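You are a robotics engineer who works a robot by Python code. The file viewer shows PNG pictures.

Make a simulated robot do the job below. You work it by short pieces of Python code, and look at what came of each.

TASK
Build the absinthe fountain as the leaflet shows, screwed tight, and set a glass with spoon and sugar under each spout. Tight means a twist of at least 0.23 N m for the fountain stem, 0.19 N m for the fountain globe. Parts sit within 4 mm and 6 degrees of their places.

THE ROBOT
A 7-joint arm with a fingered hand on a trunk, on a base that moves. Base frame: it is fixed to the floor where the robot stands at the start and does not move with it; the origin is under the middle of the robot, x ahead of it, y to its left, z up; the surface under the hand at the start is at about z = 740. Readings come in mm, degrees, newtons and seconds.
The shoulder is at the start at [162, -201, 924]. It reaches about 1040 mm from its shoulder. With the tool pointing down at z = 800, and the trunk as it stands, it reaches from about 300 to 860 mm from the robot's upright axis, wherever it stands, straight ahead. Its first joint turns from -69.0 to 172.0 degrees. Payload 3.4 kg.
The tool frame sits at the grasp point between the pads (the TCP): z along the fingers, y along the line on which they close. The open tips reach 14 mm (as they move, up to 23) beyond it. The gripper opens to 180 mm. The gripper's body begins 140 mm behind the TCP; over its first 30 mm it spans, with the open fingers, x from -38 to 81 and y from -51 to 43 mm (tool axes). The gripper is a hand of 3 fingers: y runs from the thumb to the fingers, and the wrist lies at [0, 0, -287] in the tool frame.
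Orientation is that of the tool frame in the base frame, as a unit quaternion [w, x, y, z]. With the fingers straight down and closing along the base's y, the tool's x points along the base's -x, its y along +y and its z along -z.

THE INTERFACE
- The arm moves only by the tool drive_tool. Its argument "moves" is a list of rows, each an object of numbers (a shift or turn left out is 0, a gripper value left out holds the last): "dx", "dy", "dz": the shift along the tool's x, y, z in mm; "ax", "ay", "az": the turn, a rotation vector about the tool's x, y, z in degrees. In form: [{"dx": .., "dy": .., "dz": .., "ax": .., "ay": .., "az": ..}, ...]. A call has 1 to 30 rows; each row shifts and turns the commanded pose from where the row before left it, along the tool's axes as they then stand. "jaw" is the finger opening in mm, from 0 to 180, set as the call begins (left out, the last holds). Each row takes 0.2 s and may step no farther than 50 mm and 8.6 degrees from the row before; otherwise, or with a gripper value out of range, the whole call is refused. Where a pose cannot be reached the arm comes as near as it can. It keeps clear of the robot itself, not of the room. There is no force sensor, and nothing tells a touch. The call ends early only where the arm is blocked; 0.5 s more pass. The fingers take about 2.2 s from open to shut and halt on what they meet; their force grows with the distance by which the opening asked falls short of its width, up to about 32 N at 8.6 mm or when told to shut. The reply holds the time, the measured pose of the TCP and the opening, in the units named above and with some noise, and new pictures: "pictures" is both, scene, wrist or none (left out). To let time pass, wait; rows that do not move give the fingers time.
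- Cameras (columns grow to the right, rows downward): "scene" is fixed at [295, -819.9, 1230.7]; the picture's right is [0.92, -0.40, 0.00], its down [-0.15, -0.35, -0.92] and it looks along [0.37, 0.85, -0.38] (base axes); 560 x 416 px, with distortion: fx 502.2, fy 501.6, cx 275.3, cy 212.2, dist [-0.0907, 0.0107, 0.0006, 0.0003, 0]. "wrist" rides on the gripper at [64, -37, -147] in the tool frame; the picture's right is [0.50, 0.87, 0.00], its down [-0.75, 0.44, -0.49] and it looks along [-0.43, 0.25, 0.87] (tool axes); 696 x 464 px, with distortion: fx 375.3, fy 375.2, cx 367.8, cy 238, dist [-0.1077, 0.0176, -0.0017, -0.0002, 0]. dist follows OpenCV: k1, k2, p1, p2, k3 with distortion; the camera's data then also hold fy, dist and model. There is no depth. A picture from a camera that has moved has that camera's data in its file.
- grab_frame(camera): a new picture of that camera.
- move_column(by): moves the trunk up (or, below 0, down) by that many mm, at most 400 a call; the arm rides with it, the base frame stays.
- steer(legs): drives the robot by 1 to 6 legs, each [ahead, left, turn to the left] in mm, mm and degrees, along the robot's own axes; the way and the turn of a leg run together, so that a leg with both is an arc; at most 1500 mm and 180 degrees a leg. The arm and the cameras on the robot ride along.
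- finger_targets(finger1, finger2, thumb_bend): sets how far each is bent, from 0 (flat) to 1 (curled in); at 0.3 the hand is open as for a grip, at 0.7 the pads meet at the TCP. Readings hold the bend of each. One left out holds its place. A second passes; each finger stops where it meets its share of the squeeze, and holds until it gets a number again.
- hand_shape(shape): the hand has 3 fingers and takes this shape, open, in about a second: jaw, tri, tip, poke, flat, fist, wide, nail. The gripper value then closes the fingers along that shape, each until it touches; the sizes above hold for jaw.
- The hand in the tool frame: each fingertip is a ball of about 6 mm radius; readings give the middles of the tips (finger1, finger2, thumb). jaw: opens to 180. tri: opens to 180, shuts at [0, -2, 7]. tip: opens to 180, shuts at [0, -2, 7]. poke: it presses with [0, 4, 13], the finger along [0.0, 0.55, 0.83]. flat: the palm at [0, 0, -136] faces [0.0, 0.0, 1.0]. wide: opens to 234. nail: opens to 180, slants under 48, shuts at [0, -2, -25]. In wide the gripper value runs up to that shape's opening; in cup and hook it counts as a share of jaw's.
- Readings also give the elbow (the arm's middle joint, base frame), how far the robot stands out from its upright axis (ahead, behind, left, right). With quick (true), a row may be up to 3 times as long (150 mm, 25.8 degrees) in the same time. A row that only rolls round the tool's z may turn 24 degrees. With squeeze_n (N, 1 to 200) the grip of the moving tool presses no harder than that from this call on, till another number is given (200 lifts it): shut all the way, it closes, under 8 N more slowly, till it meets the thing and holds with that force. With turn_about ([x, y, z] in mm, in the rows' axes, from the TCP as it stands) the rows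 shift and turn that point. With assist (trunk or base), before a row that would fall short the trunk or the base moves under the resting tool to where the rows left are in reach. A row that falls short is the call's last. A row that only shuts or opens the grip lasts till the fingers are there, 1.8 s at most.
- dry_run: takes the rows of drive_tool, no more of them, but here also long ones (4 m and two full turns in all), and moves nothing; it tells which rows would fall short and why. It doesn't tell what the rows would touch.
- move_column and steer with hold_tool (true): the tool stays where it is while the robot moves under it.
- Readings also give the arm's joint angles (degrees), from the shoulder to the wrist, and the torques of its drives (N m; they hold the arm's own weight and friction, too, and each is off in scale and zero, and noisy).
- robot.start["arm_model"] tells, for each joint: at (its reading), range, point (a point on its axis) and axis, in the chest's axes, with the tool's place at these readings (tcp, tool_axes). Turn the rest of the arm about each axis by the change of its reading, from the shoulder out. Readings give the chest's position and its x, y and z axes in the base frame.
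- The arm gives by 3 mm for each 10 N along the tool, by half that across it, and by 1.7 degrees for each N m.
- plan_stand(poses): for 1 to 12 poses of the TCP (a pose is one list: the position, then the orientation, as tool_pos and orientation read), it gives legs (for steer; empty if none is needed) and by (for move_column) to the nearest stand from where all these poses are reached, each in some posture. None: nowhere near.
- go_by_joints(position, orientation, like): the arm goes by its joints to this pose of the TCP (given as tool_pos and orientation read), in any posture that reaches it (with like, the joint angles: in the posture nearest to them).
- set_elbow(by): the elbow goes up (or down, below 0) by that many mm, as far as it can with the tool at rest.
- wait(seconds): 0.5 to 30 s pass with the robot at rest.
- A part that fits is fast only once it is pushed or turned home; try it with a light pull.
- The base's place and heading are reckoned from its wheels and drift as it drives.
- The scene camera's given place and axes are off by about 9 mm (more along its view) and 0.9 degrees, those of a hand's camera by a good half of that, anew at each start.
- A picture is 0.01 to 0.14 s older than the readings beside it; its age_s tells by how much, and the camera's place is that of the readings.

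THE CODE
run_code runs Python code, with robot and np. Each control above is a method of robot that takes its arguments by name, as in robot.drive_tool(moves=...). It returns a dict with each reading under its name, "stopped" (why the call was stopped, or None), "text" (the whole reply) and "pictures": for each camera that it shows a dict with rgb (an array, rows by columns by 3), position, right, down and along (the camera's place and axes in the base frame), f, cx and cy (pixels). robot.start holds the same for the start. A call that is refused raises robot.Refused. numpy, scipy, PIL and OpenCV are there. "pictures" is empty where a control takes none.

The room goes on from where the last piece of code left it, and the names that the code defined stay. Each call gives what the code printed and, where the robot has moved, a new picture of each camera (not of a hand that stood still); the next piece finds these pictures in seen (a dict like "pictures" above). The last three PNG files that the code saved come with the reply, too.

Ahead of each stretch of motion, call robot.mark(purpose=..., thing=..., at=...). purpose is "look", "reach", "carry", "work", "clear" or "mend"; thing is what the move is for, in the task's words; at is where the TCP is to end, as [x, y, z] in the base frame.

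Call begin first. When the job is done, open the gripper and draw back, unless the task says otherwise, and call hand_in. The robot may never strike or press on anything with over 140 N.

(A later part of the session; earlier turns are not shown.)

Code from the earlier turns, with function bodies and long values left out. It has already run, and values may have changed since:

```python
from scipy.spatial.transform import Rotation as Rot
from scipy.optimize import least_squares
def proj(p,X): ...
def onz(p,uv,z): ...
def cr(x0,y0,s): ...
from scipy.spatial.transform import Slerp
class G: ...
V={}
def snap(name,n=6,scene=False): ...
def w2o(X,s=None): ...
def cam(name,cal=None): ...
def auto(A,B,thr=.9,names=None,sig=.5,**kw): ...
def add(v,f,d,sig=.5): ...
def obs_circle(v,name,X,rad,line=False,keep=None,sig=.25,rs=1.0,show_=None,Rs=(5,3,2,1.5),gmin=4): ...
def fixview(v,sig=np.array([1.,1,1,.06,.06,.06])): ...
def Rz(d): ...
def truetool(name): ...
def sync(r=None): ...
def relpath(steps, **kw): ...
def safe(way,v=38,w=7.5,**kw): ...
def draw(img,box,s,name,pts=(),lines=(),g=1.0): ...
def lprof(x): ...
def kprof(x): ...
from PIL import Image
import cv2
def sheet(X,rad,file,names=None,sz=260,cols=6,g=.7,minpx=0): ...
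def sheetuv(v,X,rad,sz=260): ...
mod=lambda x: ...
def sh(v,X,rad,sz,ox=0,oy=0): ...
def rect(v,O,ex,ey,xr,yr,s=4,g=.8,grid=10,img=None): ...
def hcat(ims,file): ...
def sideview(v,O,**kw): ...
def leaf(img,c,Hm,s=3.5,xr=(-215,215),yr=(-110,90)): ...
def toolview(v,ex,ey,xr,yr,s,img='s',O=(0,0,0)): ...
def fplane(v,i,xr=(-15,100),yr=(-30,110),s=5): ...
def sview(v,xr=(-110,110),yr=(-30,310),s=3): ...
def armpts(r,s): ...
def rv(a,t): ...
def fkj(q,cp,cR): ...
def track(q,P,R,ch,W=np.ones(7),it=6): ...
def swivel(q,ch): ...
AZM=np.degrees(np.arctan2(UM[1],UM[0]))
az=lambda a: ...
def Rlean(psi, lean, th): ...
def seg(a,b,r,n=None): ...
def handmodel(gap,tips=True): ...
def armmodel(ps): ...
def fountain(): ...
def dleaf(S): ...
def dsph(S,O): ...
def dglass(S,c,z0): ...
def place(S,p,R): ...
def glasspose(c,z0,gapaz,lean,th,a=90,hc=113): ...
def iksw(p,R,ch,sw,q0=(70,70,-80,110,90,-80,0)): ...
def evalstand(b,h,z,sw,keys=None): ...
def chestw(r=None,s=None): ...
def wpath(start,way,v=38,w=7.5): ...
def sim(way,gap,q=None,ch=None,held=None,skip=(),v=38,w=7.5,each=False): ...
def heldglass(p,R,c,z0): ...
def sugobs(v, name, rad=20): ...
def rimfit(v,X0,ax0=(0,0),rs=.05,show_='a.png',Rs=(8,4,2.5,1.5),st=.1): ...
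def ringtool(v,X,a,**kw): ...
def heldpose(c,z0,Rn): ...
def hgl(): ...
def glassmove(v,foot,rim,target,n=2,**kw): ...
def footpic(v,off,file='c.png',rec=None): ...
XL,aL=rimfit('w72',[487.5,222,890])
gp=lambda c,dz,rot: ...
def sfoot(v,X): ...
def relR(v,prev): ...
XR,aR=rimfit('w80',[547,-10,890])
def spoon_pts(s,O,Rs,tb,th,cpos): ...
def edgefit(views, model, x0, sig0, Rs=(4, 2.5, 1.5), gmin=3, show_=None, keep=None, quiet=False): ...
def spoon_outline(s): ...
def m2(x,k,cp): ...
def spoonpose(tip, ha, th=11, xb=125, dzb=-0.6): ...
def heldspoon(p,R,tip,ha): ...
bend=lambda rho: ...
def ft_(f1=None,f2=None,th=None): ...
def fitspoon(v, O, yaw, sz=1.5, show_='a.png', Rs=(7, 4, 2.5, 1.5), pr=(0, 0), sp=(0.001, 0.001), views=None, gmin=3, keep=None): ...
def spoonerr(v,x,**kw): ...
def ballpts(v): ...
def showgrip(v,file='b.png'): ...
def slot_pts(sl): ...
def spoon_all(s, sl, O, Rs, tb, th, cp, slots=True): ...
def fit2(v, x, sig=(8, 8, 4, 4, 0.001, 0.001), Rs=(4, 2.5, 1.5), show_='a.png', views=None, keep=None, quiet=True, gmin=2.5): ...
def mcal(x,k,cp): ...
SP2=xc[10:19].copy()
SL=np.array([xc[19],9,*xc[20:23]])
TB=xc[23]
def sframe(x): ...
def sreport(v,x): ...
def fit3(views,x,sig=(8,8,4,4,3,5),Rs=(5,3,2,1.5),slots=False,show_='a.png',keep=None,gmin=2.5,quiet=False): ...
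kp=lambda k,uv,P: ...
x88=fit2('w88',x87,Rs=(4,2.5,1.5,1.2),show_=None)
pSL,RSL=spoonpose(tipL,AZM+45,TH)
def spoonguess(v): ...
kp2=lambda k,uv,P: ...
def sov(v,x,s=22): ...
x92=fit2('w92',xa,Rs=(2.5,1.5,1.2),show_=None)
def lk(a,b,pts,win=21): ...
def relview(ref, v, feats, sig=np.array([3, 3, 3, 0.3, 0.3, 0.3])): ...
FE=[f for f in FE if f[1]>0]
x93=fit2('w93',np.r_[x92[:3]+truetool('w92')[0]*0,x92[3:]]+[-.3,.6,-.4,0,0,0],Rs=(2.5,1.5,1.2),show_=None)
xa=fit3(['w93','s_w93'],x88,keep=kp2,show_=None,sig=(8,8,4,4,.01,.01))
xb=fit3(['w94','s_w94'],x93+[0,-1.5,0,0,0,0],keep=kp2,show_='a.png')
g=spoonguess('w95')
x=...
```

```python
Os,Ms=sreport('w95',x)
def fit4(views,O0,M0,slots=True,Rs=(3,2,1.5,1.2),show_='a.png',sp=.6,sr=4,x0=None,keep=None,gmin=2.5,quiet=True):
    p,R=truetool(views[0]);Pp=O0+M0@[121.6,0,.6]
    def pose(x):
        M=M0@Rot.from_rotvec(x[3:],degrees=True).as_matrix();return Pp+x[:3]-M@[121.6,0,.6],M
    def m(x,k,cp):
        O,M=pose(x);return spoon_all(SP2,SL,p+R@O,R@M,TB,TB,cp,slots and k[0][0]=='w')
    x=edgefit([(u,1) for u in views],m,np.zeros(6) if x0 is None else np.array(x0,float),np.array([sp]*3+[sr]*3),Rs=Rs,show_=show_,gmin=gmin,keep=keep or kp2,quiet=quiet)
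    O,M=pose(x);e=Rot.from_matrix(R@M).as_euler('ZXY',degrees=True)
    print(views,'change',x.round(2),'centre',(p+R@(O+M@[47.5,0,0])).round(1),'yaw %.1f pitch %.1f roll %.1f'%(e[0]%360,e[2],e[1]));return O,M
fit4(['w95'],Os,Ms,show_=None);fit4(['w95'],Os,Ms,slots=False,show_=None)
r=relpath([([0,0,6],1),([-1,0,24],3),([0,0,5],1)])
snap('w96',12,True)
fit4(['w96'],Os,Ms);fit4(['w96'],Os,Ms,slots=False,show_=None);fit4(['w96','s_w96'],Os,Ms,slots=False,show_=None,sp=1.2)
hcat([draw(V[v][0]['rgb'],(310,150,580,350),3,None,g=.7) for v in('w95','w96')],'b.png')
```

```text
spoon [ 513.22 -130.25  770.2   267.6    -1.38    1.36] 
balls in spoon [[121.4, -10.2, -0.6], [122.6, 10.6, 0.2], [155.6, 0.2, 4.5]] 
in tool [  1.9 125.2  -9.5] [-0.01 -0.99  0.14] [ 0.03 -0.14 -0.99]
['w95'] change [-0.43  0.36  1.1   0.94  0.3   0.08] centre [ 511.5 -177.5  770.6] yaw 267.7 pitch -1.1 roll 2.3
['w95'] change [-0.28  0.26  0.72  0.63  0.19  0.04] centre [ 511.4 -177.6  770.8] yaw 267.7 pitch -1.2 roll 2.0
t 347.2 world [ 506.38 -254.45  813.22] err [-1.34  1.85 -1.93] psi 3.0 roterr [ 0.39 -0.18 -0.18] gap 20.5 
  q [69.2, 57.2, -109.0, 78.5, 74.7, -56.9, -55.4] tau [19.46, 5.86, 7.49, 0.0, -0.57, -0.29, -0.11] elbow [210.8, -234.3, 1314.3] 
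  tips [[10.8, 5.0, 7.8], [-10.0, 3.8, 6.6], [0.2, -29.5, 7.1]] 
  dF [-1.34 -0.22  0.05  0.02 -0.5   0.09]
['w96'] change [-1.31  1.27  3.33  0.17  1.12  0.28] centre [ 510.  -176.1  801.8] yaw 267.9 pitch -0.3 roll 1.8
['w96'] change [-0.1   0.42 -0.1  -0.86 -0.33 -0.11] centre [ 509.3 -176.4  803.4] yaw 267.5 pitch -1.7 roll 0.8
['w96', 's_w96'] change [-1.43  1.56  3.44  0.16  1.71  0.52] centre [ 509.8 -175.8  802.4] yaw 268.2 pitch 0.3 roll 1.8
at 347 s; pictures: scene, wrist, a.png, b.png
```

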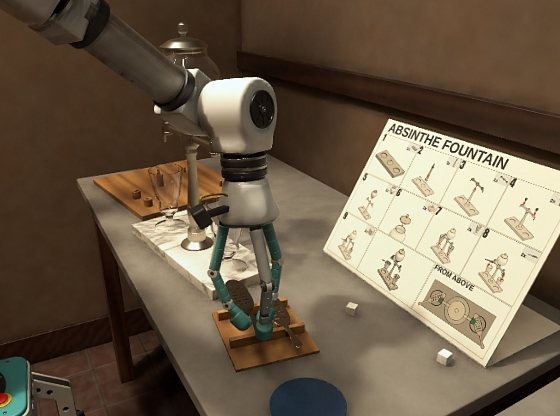

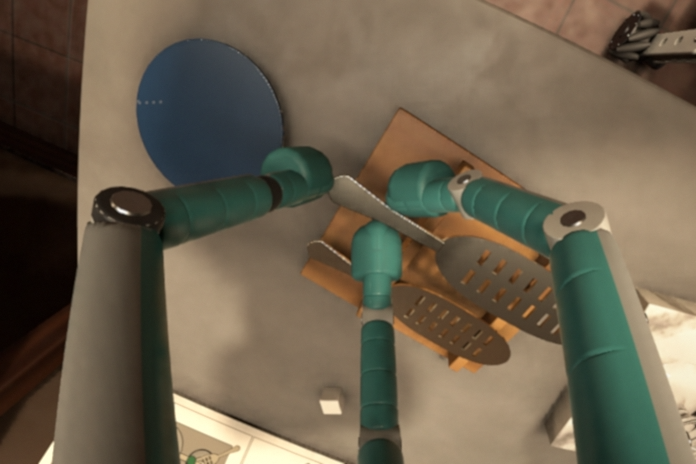

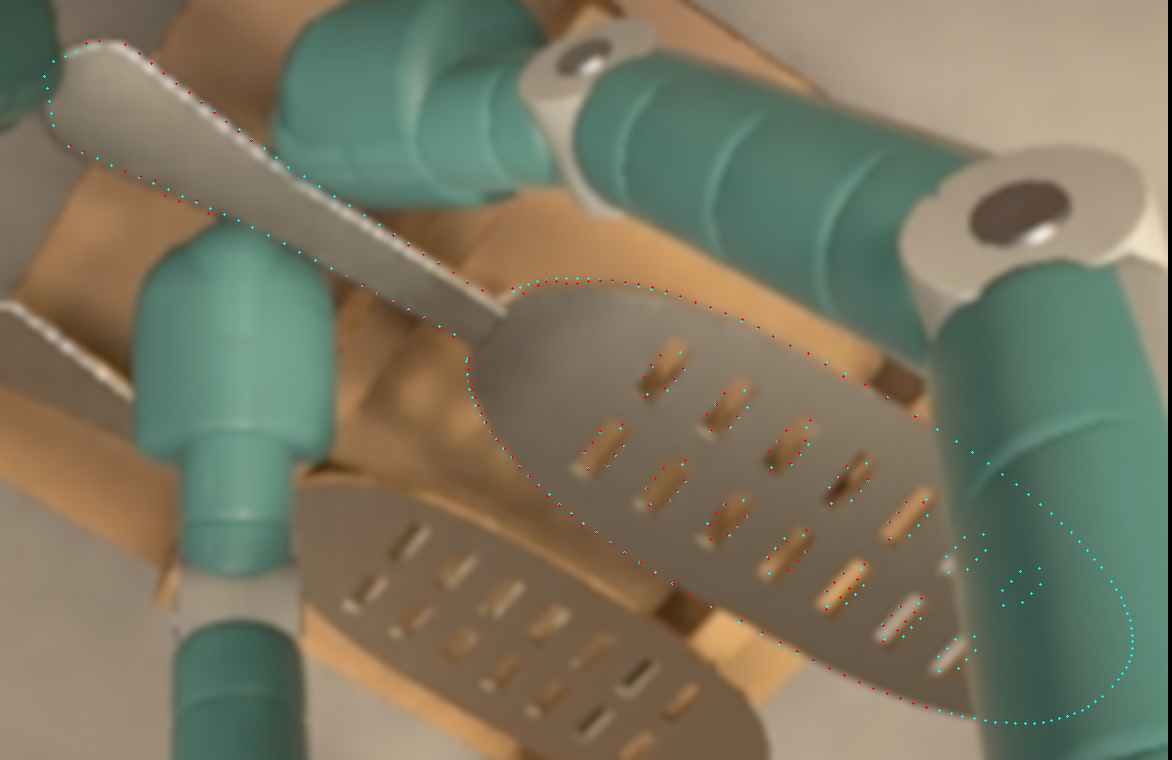

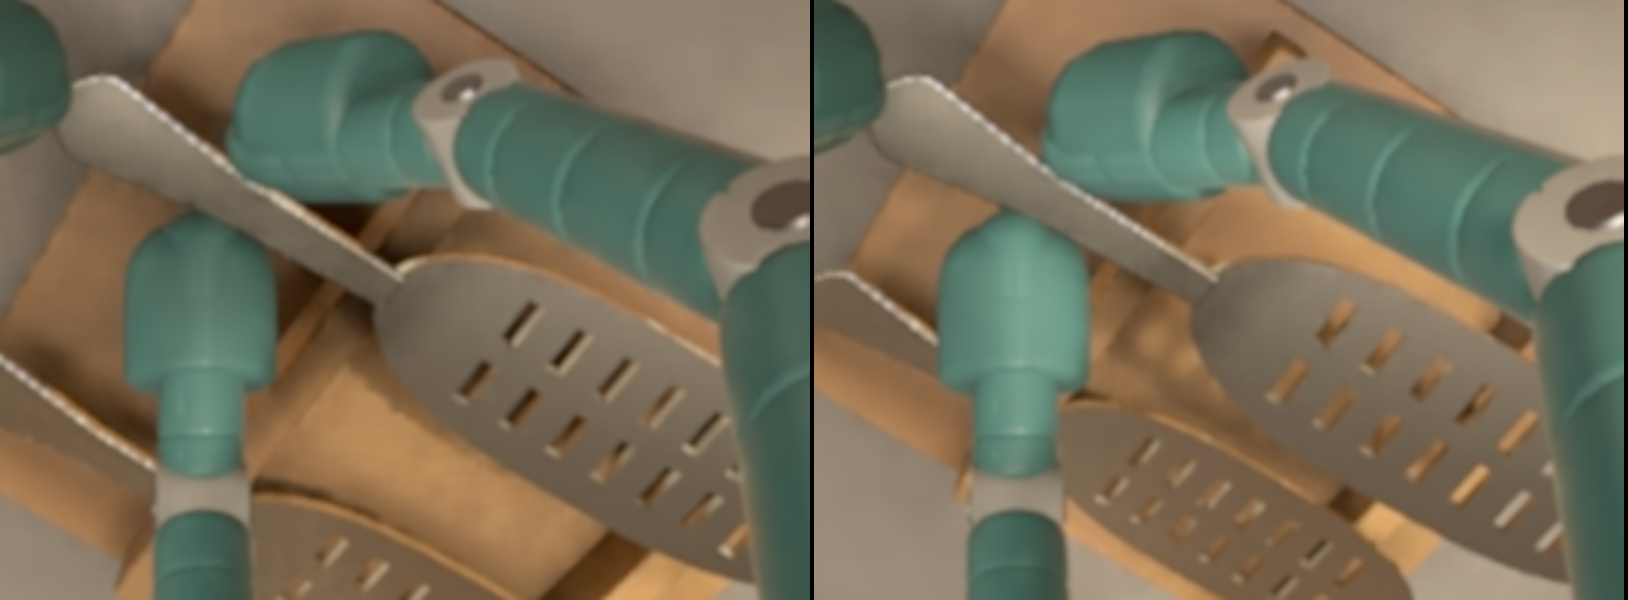

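```python
Os,Ms=fit4(['w95'],Os,Ms,slots=False,show_=None)
def sp_pose(C,ha,pitch=0.):
    M=Rz(ha)@Rot.from_euler('y',pitch,degrees=True).as_matrix();R=M@Ms.T;return np.array(C,float)-R@(Os+Ms@[47.5,0,0]),R
def hsp():
    h,_=spoon_outline(SP2);h=h[::3];q=np.vstack([h,h*[1,-1]]);return np.c_[Os+np.c_[q,np.zeros(len(q))]@Ms.T,np.full(len(q),1.5)]
HL=AZM+45;HR=AZM+135
way=[sp_pose([488,-140,885],256),sp_pose([432,-40,912],224),sp_pose([412,80,912],188),sp_pose([412,200,912],159),sp_pose(np.r_[XL[:2]+az(HL)[:2]*45,908],HL),sp_pose(np.r_[XL[:2],903],HL)]
q=sim(way,[11,11,45],held=hsp(),each=True,v=30,w=6.5)
```

```text
['w95'] change [-0.28  0.26  0.72  0.63  0.19  0.04] centre [ 511.4 -177.6  770.8] yaw 267.7 pitch -1.2 roll 2.0
[ 501. -251.  833.] [178. 177. 165. 264.  92. 816.  38.   0.] [  71.   59. -109.   82.   75.  -60.  -53.] 21
[ 490. -239.  863.] [185. 173. 137. 279.  78. 846.  39.   0.] [  74.   62. -108.   88.   75.  -64.  -48.] 19
[ 477. -225.  886.] [186. 169. 115. 293.  65. 868.  40.   0.] [  76.   64. -107.   92.   76.  -68.  -43.] 17
[ 463. -208.  897.] [177. 162.  99. 302.  53. 879.  40.   0.] [  76.   65. -107.   97.   76.  -70.  -36.] 16
[ 444. -188.  905.] [164. 152.  87. 311.  44. 887.  41.   0.] [  77.   67. -106.  102.   76.  -72.  -26.] 15
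[ 423. -164.  912.] [151. 142.  78. 321.  41. 894.  36.   0.] [  77.   68. -106.  108.   75.  -73.  -16.] 14
[ 403. -139.  917.] [137. 134.  75. 330.  41. 899.  31.   0.] [  77.   69. -106.  113.   75.  -74.   -6.] 13
[ 385. -112.  920.] [124. 123.  76. 336.  44. 902.  27.   0.] [  76.   69. -106.  117.   74.  -75.    5.] 12
[373. -86. 920.] [110. 109.  77. 338.  46. 902.  24.   0.] [  75.   68. -106.  120.   74.  -76.   15.] 11
[362. -58. 920.] [ 97.  96.  82. 339.  50. 902.  21.   0.] [  75.   67. -105.  123.   74.  -76.   25.] 11
[352. -28. 920.] [ 85.  84.  73. 342.  58. 902.  19.   0.] [  74.   65. -105.  125.   73.  -76.   35.] 9
[344.   2. 920.] [ 75.  74.  61. 346.  68. 902.  17.   0.] [  73.   63. -105.  127.   73.  -76.   46.] 8
[338.  33. 920.] [ 67.  66.  52. 350.  79. 902.  15.   0.] [  72.   61. -104.  129.   72.  -76.   56.] 7
[335.  63. 920.] [ 60.  59.  45. 353.  89. 902.  15.   0.] [  71.   58. -103.  129.   72.  -76.   66.] 5
[335.  94. 920.] [ 56.  55.  39. 356.  80. 902.  15.   0.] [  70.   54. -103.  129.   71.  -76.   75.] 3
[335. 125. 920.] [ 55.  54.  41. 361.  62. 902.  15.   0.] [  70.   50. -102.  129.   71.  -76.   84.] 1
[336. 157. 920.] [ 59.  58.  48. 368.  44. 902.  16.   0.] [  69.   46. -101.  128.   70.  -77.   93.] -1
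[337. 188. 920.] [ 67.  66.  60. 376.  31. 902.  17.   0.] [  68.   43. -100.  127.   69.  -77.  101.] -3
[338. 217. 920.] [ 75.  77.  54. 385.  23. 902.  18.   0.] [ 67.  39. -99. 126.  69. -78. 109.] -5
[344. 246. 920.] [ 79.  88.  43. 392.  20. 902.  21.   0.] [ 67.  35. -98. 123.  68. -78. 115.] -7
[365. 275. 918.] [ 70.  89.  32. 389.  18. 900.  26.   0.] [ 67.  30. -97. 118.  69. -78. 118.] -8
[388. 283. 916.] [ 57.  78.  32. 374.  16. 898.  30.   0.] [ 67.  29. -96. 114.  70. -78. 119.] -8
[409. 272. 913.] [ 40.  56.  37. 351.  13. 895.  33.   0.] [ 67.  29. -96. 111.  72. -77. 115.] -7
[420. 261. 911.] [ 30.  43.  39. 336.  12. 893.  34.   0.] [ 68.  30. -95. 110.  72. -77. 113.] -7
24 rows; arm-F,hand-F,held-F,leaf,glass,zmin,qmargin [ 30.  43.  32. 264.  12. 816.  15.] ikerr 0.0 end q [ 68.  30. -95. 110.  72. -77. 113.] sw -7 end [ 30.  43.  39. 336.  12. 893.  34.]
at 347 s; pictures: none, as the robot has not moved
```

```python
r=safe(way,v=30,w=6.5)
snap('w97',12,True)
fit4(['w97'],Os,Ms,slots=False,show_='a.png',Rs=(5,3,2,1.5))
hcat([draw(V[v][0]['rgb'],(310,150,580,350),3,None,g=.7) for v in('w96','w97')],'b.png')
draw(V['s_w97'][0]['rgb'],(110,130,220,240),9,'c.png',g=.7);
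```

```text
t 352.6 world [423.28 260.38 916.71] err [ 2.98 -0.64  5.41] psi 121.0 roterr [ 0.41  0.43 -0.12] gap 20.5 
  q [68.7, 31.2, -95.9, 111.0, 73.2, -75.6, 112.9] tau [21.53, 0.0, 8.97, 3.24, -0.66, 0.03, -0.04] elbow [314.4, -99.5, 1277.9] 
  tips [[10.8, 5.0, 7.8], [-10.0, 3.8, 6.6], [0.2, -29.5, 7.1]] 
['w97'] change [-0.26  0.45  0.1  -0.96 -0.7   0.11] centre [491.1 221.1 906.8] yaw 149.6 pitch -1.1 roll -1.4
at 353 s; pictures: scene, wrist, a.png, b.png, c.png
```

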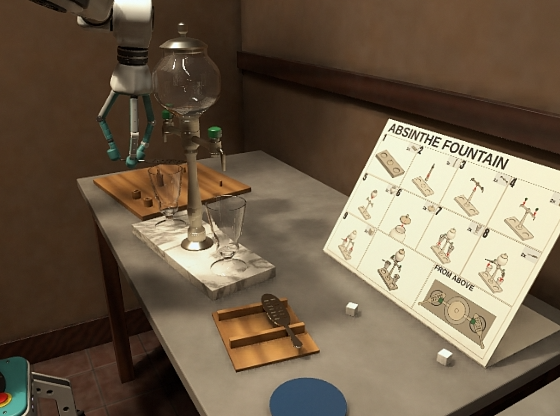

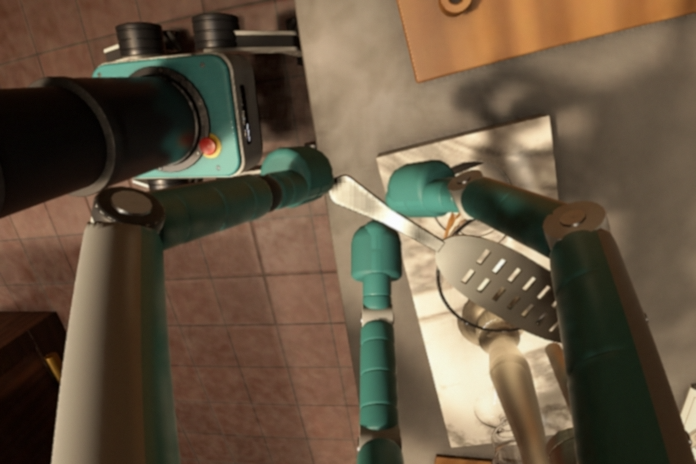

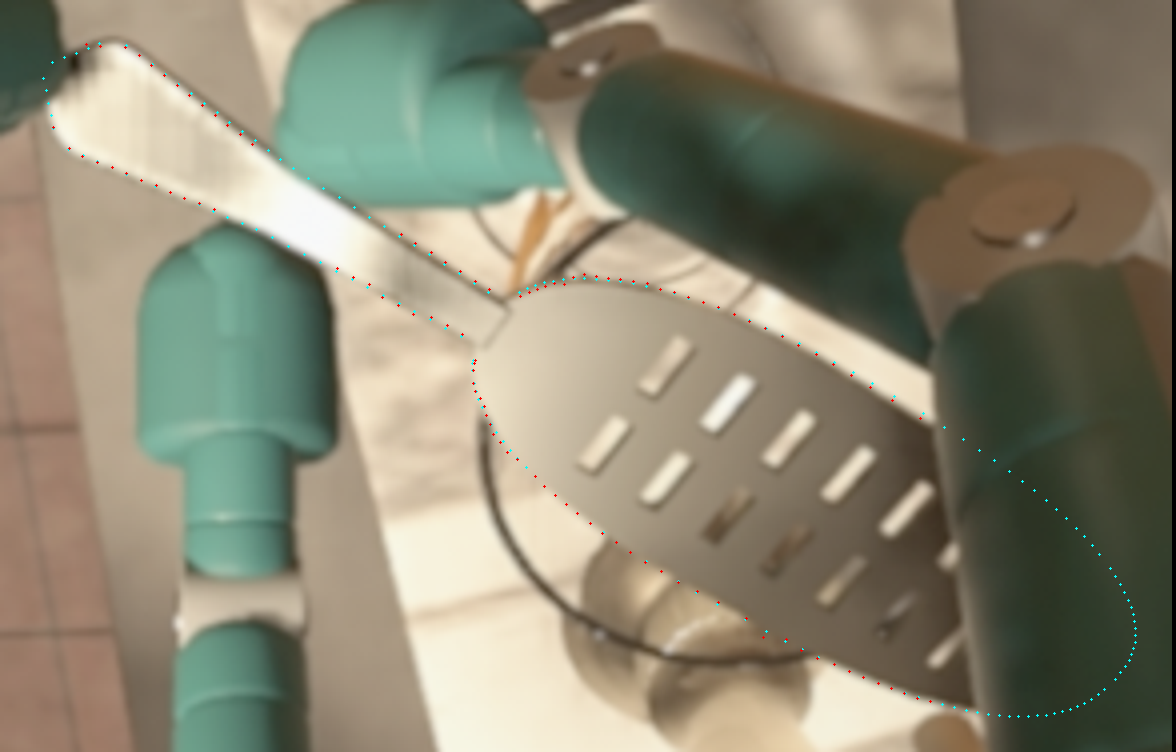

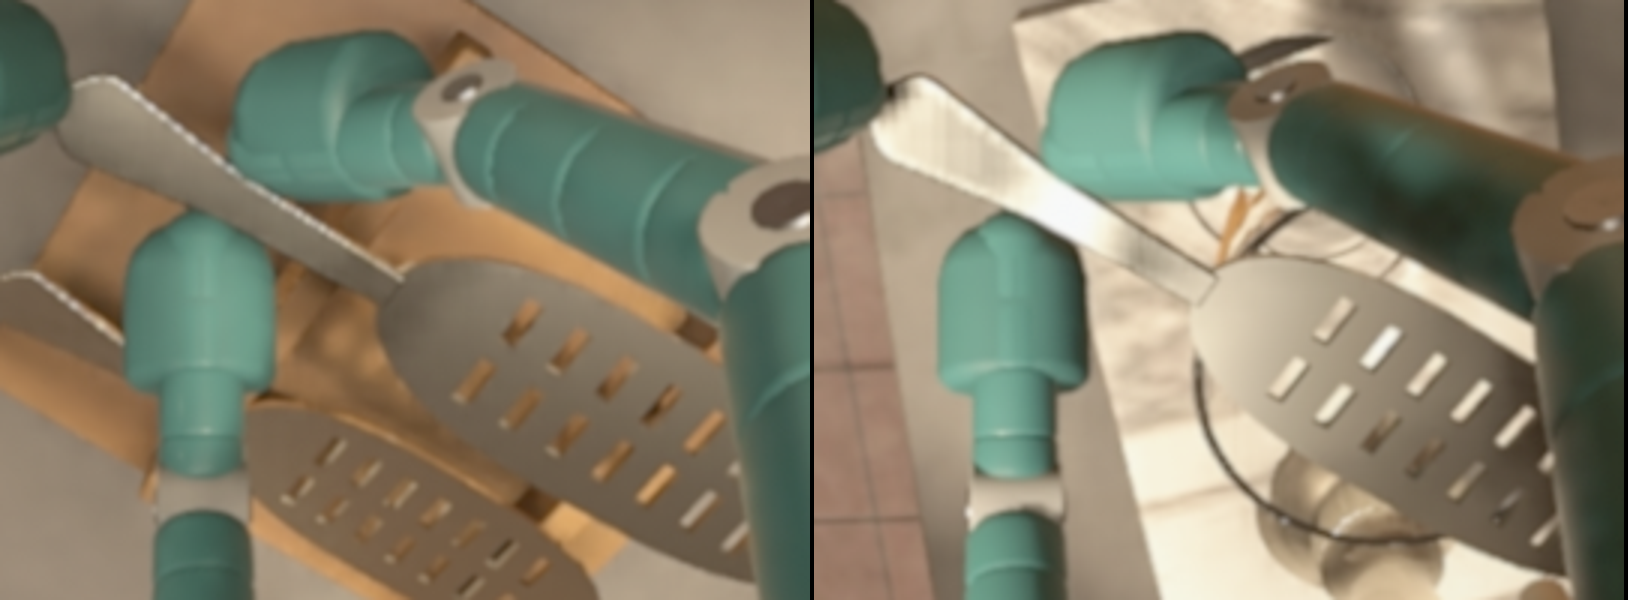

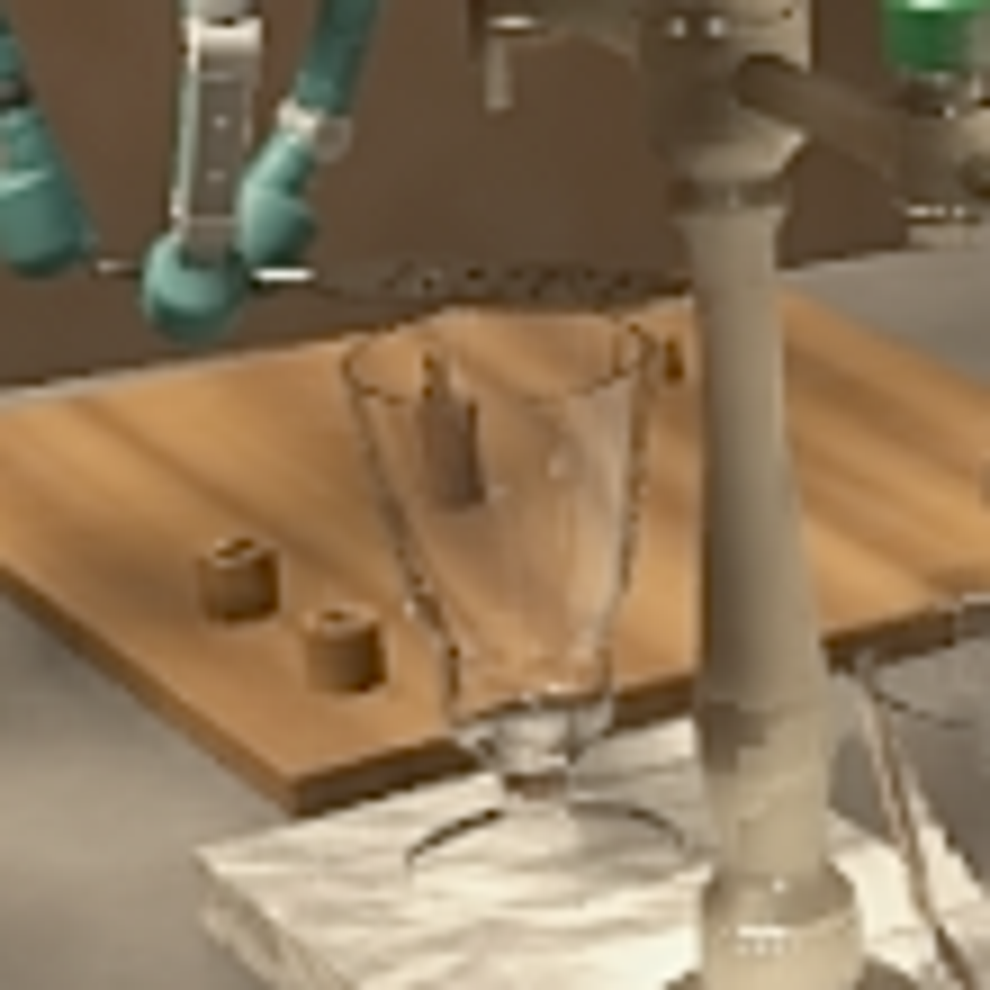

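```python
G.L['rimL']=XL.copy();G.L['rimR']=XR.copy()
def corners(v,names,h=14,s=12):
    c=cam(v);ims=[];fs={}
    for i,n in enumerate(names):
        u=proj(c,G.L[n])[0];b=(int(u[0])-h,int(u[1])-h,int(u[0])+h,int(u[1])+h);ims.append(draw(c['rgb'],b,s,None,pts=[u],g=.8));fs[n]=(lambda f,o:(lambda a,b:f(a-o,b)))(cr(b[0],b[1],s),i*(2*h*s+4))
    hcat(ims,'b.png');return fs
fs=corners('w97',['marb_nl','marb_fl','tray_nr','marb_nr'])
kr=lambda I,T,uv:((uv[:,1]>275)&(uv[:,0]<512)&(uv[:,1]>275+(uv[:,0]-440)*.78))|((uv[:,1]<235)&(uv[:,0]<475)&(uv[:,1]>220))
obs_circle('w97','rimL',XL,35.9,line=True,keep=kr,rs=.05,gmin=2,Rs=(7,4,2.5,1.5),show_='a.png');print(XL)
```

```text
w97 rimL [487.89 222.31  35.89]
[487.78 221.84 890.08]
at 353 s; pictures: b.png, a.png
```

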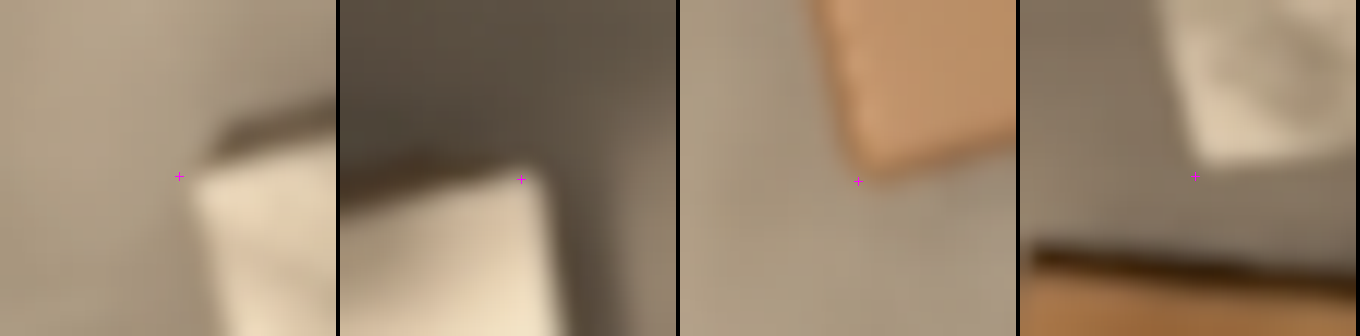

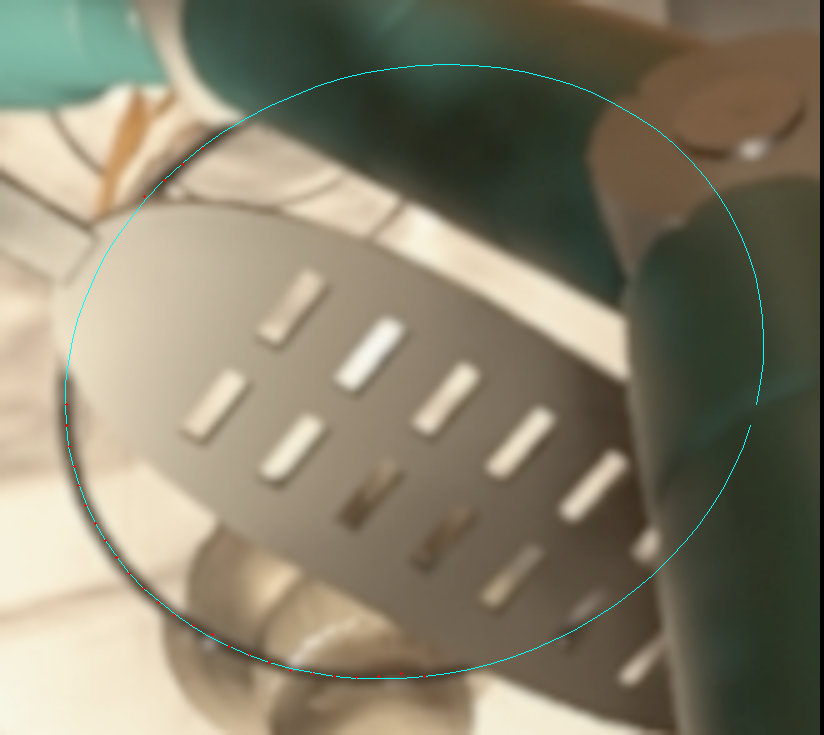

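```python
add('w97',fs['marb_nl'],{'marb_nl':(190,181)},.6);add('w97',fs['marb_fl'],{'marb_fl':(536,166)},.6);add('w97',fs['marb_nr'],{'marb_nr':(1199,166)},.6);fixview('w97')
kw_=lambda k,uv,P:uv[:,0]<550
O1,M1=fit4(['w97'],Os,Ms,slots=True,show_='a.png',sp=.25,x0=[-.2,.3,0,-.9,-.6,.1],keep=kw_)
O2,M2=fit4(['w97'],Os,Ms,slots=False,show_=None,sp=.25,x0=[-.2,.3,0,-.9,-.6,.1],keep=kw_)
def spoonmove(v,O,M,C,ha,pitch,n=2):
    p,R=truetool(v);Md=Rz(ha)@Rot.from_euler('y',pitch,degrees=True).as_matrix();Rn=Md@M.T;pn=np.array(C,float)-Rn@(O+M@[47.3,0,0])
    Q=Rn@R.T;print('move',pn-p,Rot.from_matrix(Q).as_rotvec(degrees=True));return pn-p,Q
Oa=(O1+O2)/2;Ma=Slerp([0,1],Rot.from_matrix([M1,M2]))(.5).as_matrix()
d,Q=spoonmove('w97',Oa,Ma,[487.9,221.9,895],HL,-.6)
```

```text
w97 view fix [-0.25  0.32 -0.33 -0.02 -0.03 -0.  ] res [ 0.4 -0.  -0.8 -1.4 -1.6  1.1 -0.   0.5]
['w97'] change [-0.87  0.66  1.66  0.07 -0.54  0.16] centre [490.5 220.5 905.9] yaw 149.6 pitch -1.0 roll -0.3
['w97'] change [-0.22  0.39  0.01 -1.15 -0.67  0.13] centre [490.8 220.9 907.4] yaw 149.6 pitch -1.1 roll -1.6
move [ -2.76   1.74 -12.19] [-1.03  0.12 -0.21]
at 353 s; pictures: a.png
```

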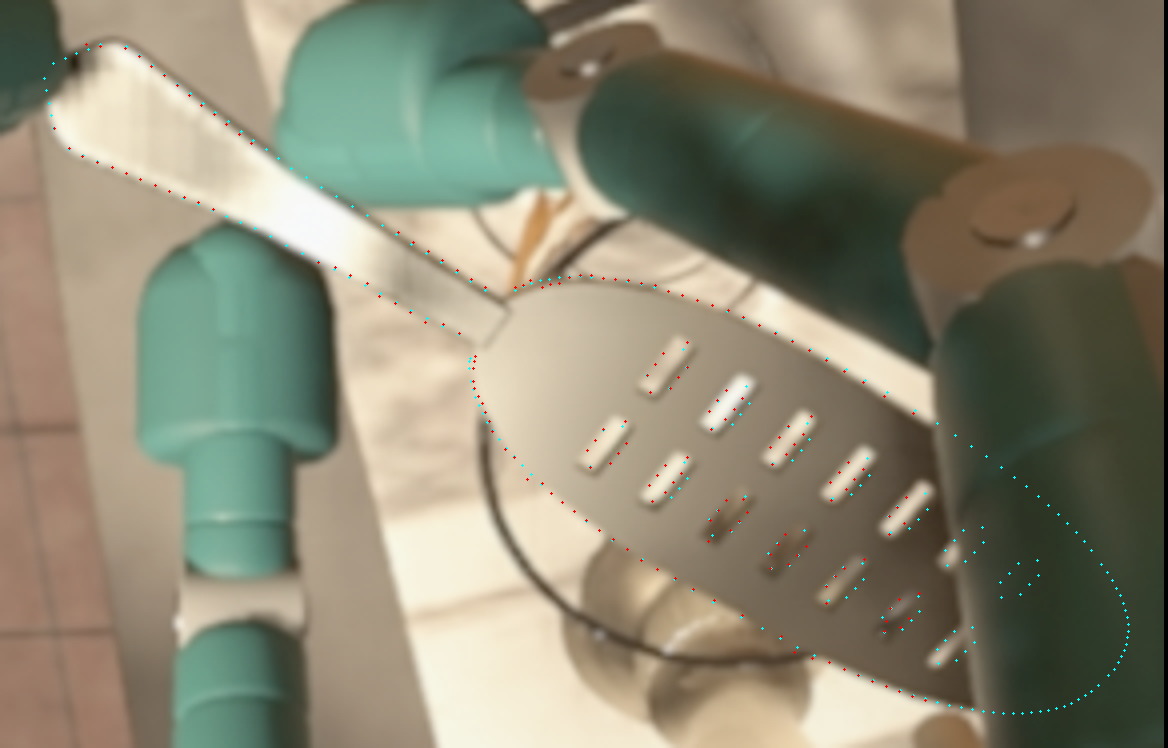

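```python
sync();r=relpath([(d*.75+np.r_[d[:2]*.25,0],1,Q),([0,0,d[2]*.25],1)])
def locL(v,prev):
    snap(v,12,True);auto(prev,v,names=['marb_nl','marb_fl','marb_nr'])
    c=cam(v);uvr=proj(c,G.L['rimL'])[0]
    p,R=truetool(v);P,_=spoon_all(SP2,SL,p+R@Oa,R@Ma,TB,TB,c['position'],False);m=np.zeros(c['rgb'].shape[:2],np.uint8);cv2.fillConvexPoly(m,cv2.convexHull(proj(c,P[np.linalg.norm(P-P[0],axis=1)<96]).astype(np.int32)),1);m=cv2.dilate(m,np.ones((7,7),np.uint8))
    kr=lambda I,T,uv:(m[uv[:,1].astype(int).clip(0,463),uv[:,0].astype(int).clip(0,695)]==0)&(uv[:,0]<545)&(uv[:,1]>218+(uv[:,0]-470).clip(0)*.55)
    return kr
kr=locL('w98','w97')
obs_circle('w98','rimL',XL,35.9,line=True,keep=kr,rs=.05,gmin=2,Rs=(5,3,2,1.5),show_='a.png');fixview('w98')
O1,M1=fit4(['w98'],Os,Ms,slots=True,show_=None,sp=.25,x0=[-.2,.3,0,-.9,-.6,.1],keep=kw_)
O2,M2=fit4(['w98'],Os,Ms,slots=False,show_=None,sp=.25,x0=[-.2,.3,0,-.9,-.6,.1],keep=kw_)
hcat([draw(V[v][0]['rgb'],(120,145,195,185),10,None,g=.6) for v in('s_w97','s_w98')],'c.png')
```

```text
t 353.5 world [419.17 263.2  903.09] err [-1.23  1.63 -2.12] psi 121.6 roterr [-0.2  -0.09  0.4 ] gap 20.5 
  q [68.5, 29.8, -97.6, 109.7, 72.2, -75.1, 114.3] tau [20.48, 0.44, 8.66, 3.77, -0.78, 0.12, -0.03] elbow [313.9, -91.2, 1275.8] 
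  tips [[10.8, 5.0, 7.8], [-10.0, 3.8, 6.6], [0.2, -29.5, 7.1]] 
  dF [ 2.52  1.25  0.6  -0.44  0.89  0.14]
marb_nl [377.65 160.28] d [-1.  -0.7] 0.99 
marb_fl [559.34 113.9 ] d [-1.23 -0.35] 0.99 
w98 rimL [486.58 222.43  35.89]
w98 view fix [ 0.92  0.44 -0.58 -0.01 -0.03 -0.01] res [-1.  -1.3 -2.2  1.2  0.8  0.1]
['w98'] change [-1.18  0.9   2.38  0.17 -0.14  0.4 ] centre [487.3 222.3 893. ] yaw 149.3 pitch 0.0 roll 0.8
['w98'] change [-0.32  0.68 -0.16 -3.39 -0.82  0.04] centre [487.6 222.6 894.7] yaw 148.9 pitch -0.6 roll -2.7
at 354 s; pictures: scene, wrist, a.png, c.png
```

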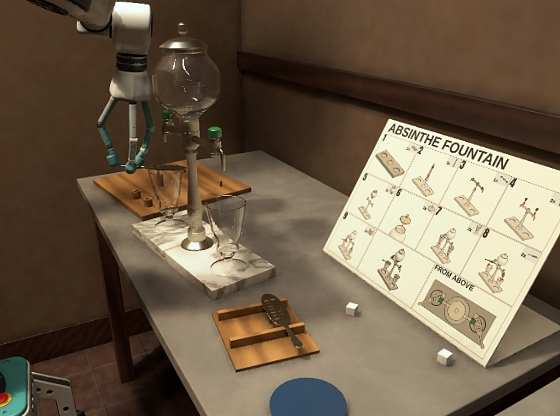

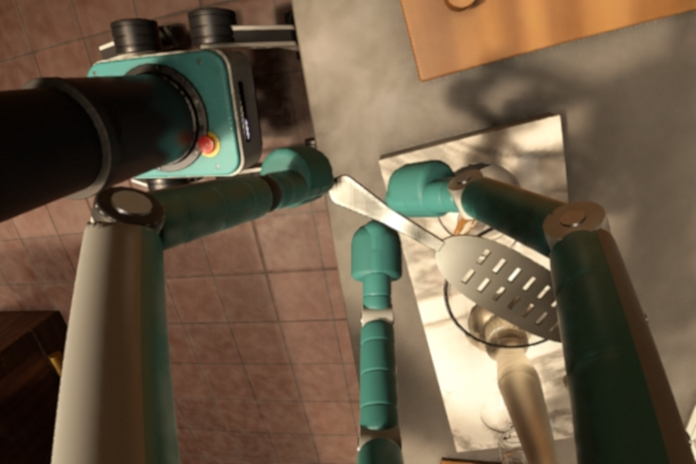

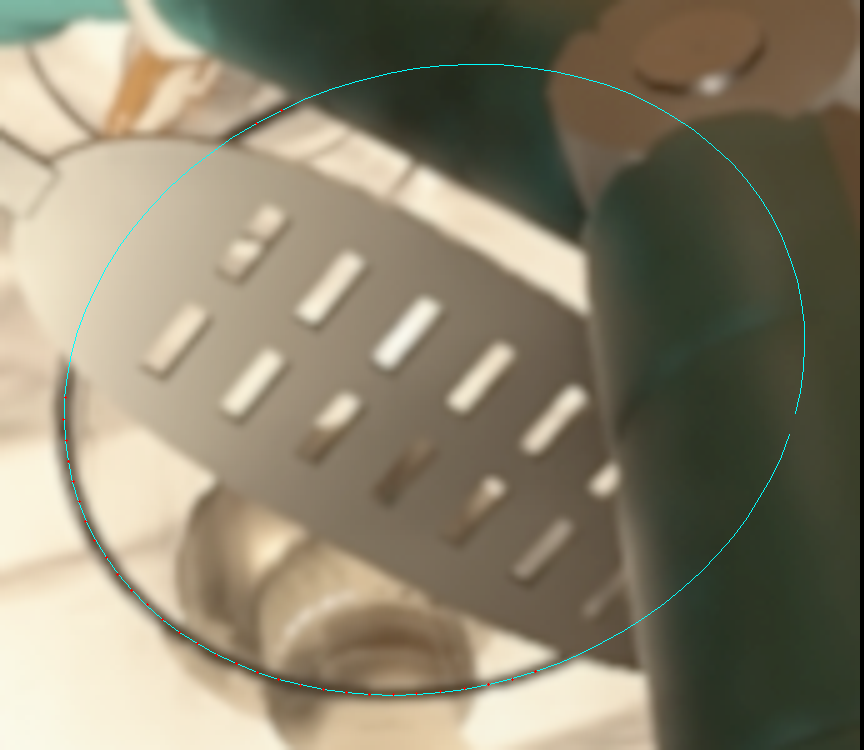

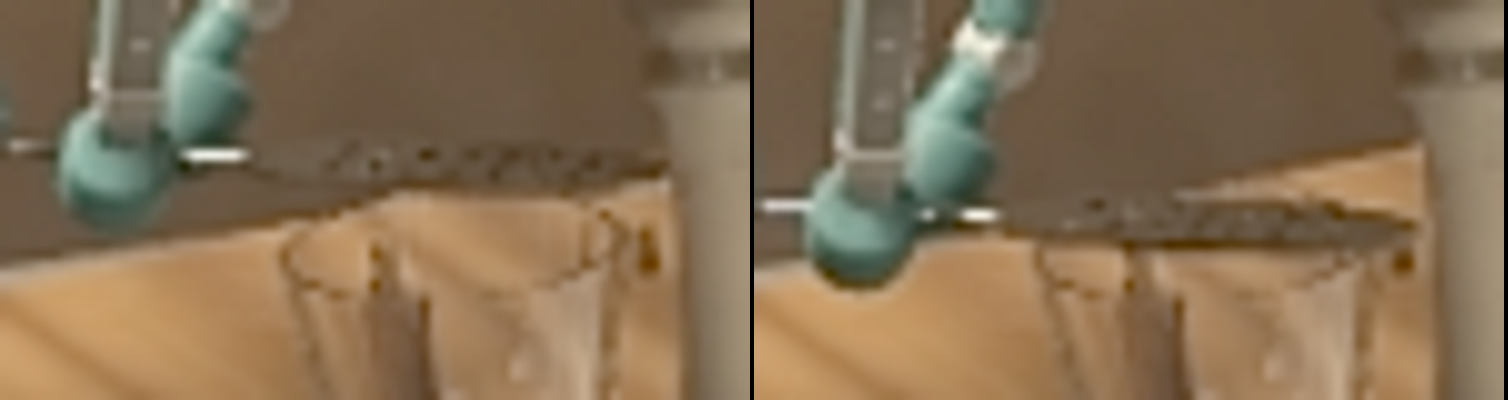

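```python
r=relpath([([.3,-.4,-3.0],1)])
kr=locL('w99','w98')
obs_circle('w99','rimL',XL,35.9,line=True,keep=kr,rs=.05,gmin=2,Rs=(4,3,2,1.5));fixview('w99')
O1,M1=fit4(['w99'],Os,Ms,slots=True,show_=None,sp=.25,x0=[-.2,.3,0,-.9,-.6,.1],keep=kw_)
O2,M2=fit4(['w99'],Os,Ms,slots=False,show_=None,sp=.25,x0=[-.2,.3,0,-.9,-.6,.1],keep=kw_)
hcat([draw(V[v][0]['rgb'],(120,145,195,185),10,None,g=.6) for v in('s_w98','s_w99')],'c.png')
hcat([draw(V[v][0]['rgb'],(420,210,580,360),5,None,g=.8) for v in('w98','w99')],'b.png')
print(lk('w98','w99',[(483,257),(467,275),(499,266),(514,275),(529,284),(544,293),(345,177)],15)[0]-[(483,257),(467,275),(499,266),(514,275),(529,284),(544,293),(345,177)])
```

```text
t 354.1 world [419.41 261.24 900.42] err [-1.29  0.08 -1.8 ] psi 121.4 roterr [-0.14 -0.07  0.2 ] gap 20.4 
  q [68.3, 29.8, -97.7, 109.4, 72.0, -74.9, 114.1] tau [20.66, 0.2, 8.46, 3.46, -0.8, 0.16, -0.12] elbow [316.9, -92.4, 1273.1] 
  tips [[10.8, 5.0, 7.8], [-10.0, 3.8, 6.6], [0.2, -29.5, 7.1]] 
  dF [-1.19 -0.65  0.87  0.12 -0.3  -0.13]
marb_nl [377.38 160.47] d [-0.67  1.27] 0.98 
marb_fl [560.99 113.62] d [-1.17  0.81] 0.99 
w99 rimL [487.   220.92  35.9 ]
w99 view fix [ 0.8  -0.79 -0.37 -0.   -0.03 -0.01] res [-1.3 -1.7 -1.9  1.9  0.8 -0.1]
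['w99'] change [-1.21  0.96  2.39  0.22  0.49  0.37] centre [487.5 221.6 890.3] yaw 149.4 pitch 0.6 roll 0.8
['w99'] change [-0.38  0.62 -0.2  -3.93 -0.14  0.01] centre [487.7 221.8 892.1] yaw 149.1 pitch -0.0 roll -3.3
[[-0.18  0.82]
 [ 0.1   0.34]
 [ 0.14  0.9 ]
 [ 0.26  1.07]
 [ 0.42  1.04]
 [ 0.46  1.38]
 [-0.4  -0.13]]
at 354 s; pictures: scene, wrist, c.png, b.png
```

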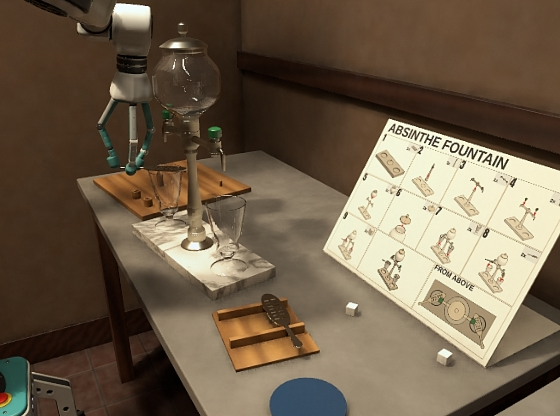

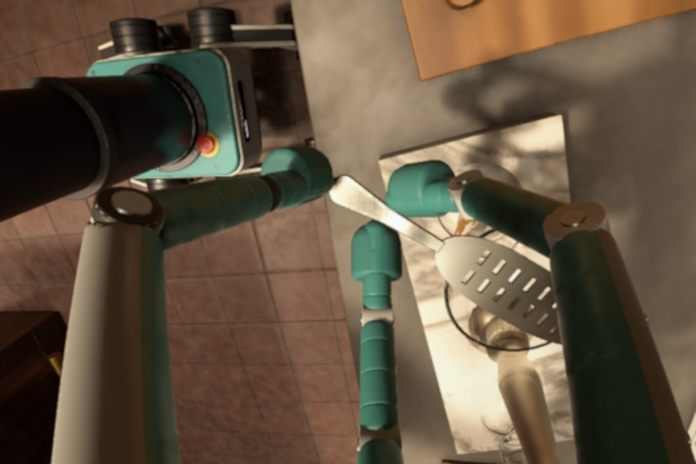

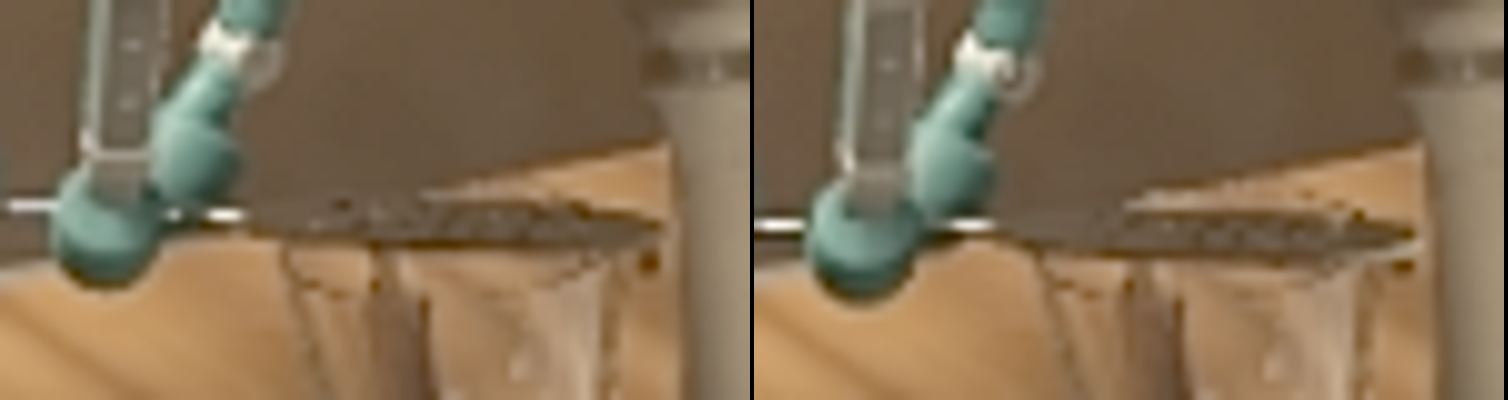

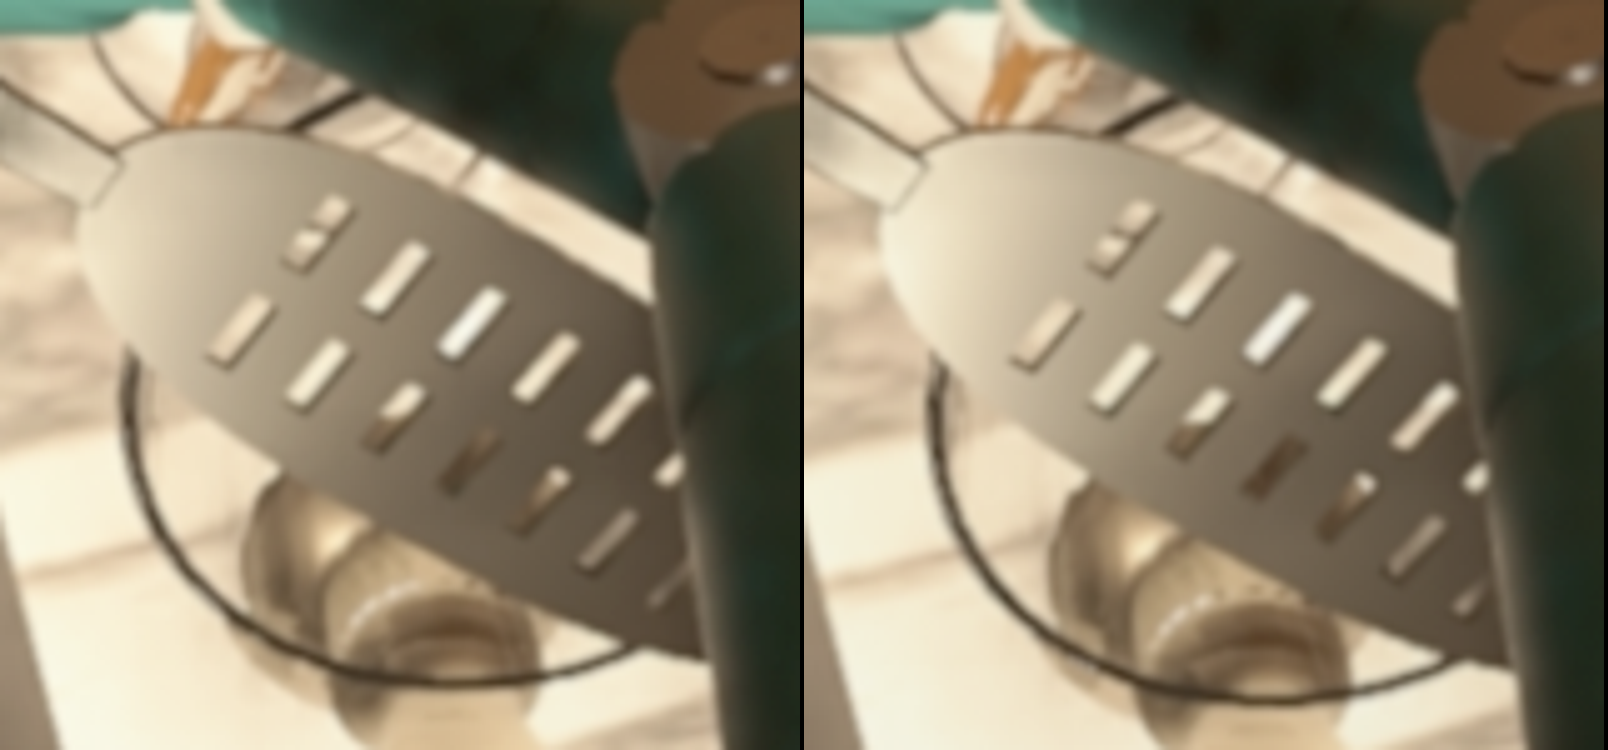

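```python
robot.mark(purpose='clear',thing='spoon',at=[float(x) for x in G.p+[-10,6,35]])
r=ft_(19,19,36)
kr=locL('w100','w99')
obs_circle('w100','rimL',XL,35.9,line=True,keep=kr,rs=.05,gmin=2,Rs=(4,3,2,1.5));fixview('w100')
def restfit(v,C,ha,z=891.3,**kw):
    x0=np.r_[np.r_[C[:2],z]-az(ha)*47.3,ha,0,0]
    x=fit3([v],x0,sig=(5,5,.7,3,.01,.01),keep=kw.pop('keep',kw_),quiet=True,**kw);c=x[:3]+az(x[3])*47.3;print(v,'blade centre',c.round(1),'yaw %.1f'%x[3]);return c,x[3]
CL_,yl=restfit('w100',XL,HL,show_='a.png');restfit('w100',CL_,yl,slots=True,Rs=(2,1.5),show_=None);print(XL,G.L['recL'],HL)
```

```text
t 354.9 q7 114.1 tau7 -0.06 gap 35.6 rad [19.4 20.6 38.4] lat [-1.5  0.8  0.5] tipz [6.8 7.1 6.9] pos [422.1, 265.1, 901.9] 
  bend [0.64, 0.64, 0.56] fingers
marb_nl [377.16 160.41] d [-0.87  0.98] 0.98 
marb_fl [560.79 113.48] d [-0.96  0.99] 0.99 
w100 rimL [486.92 220.95  35.9 ]
w100 view fix [ 0.88 -0.75 -0.36 -0.   -0.03 -0.01] res [-1.3 -1.6 -2.1  2.2  0.8 -0.1]
w100 blade centre [488.4 221.3 890.6] yaw 149.1
w100 blade centre [488.3 221.2 890.2] yaw 149.1
[487.78 221.84 890.08] [488.1  221.95 759.07] 149.4093046983328
at 355 s; pictures: scene, wrist, a.png
```

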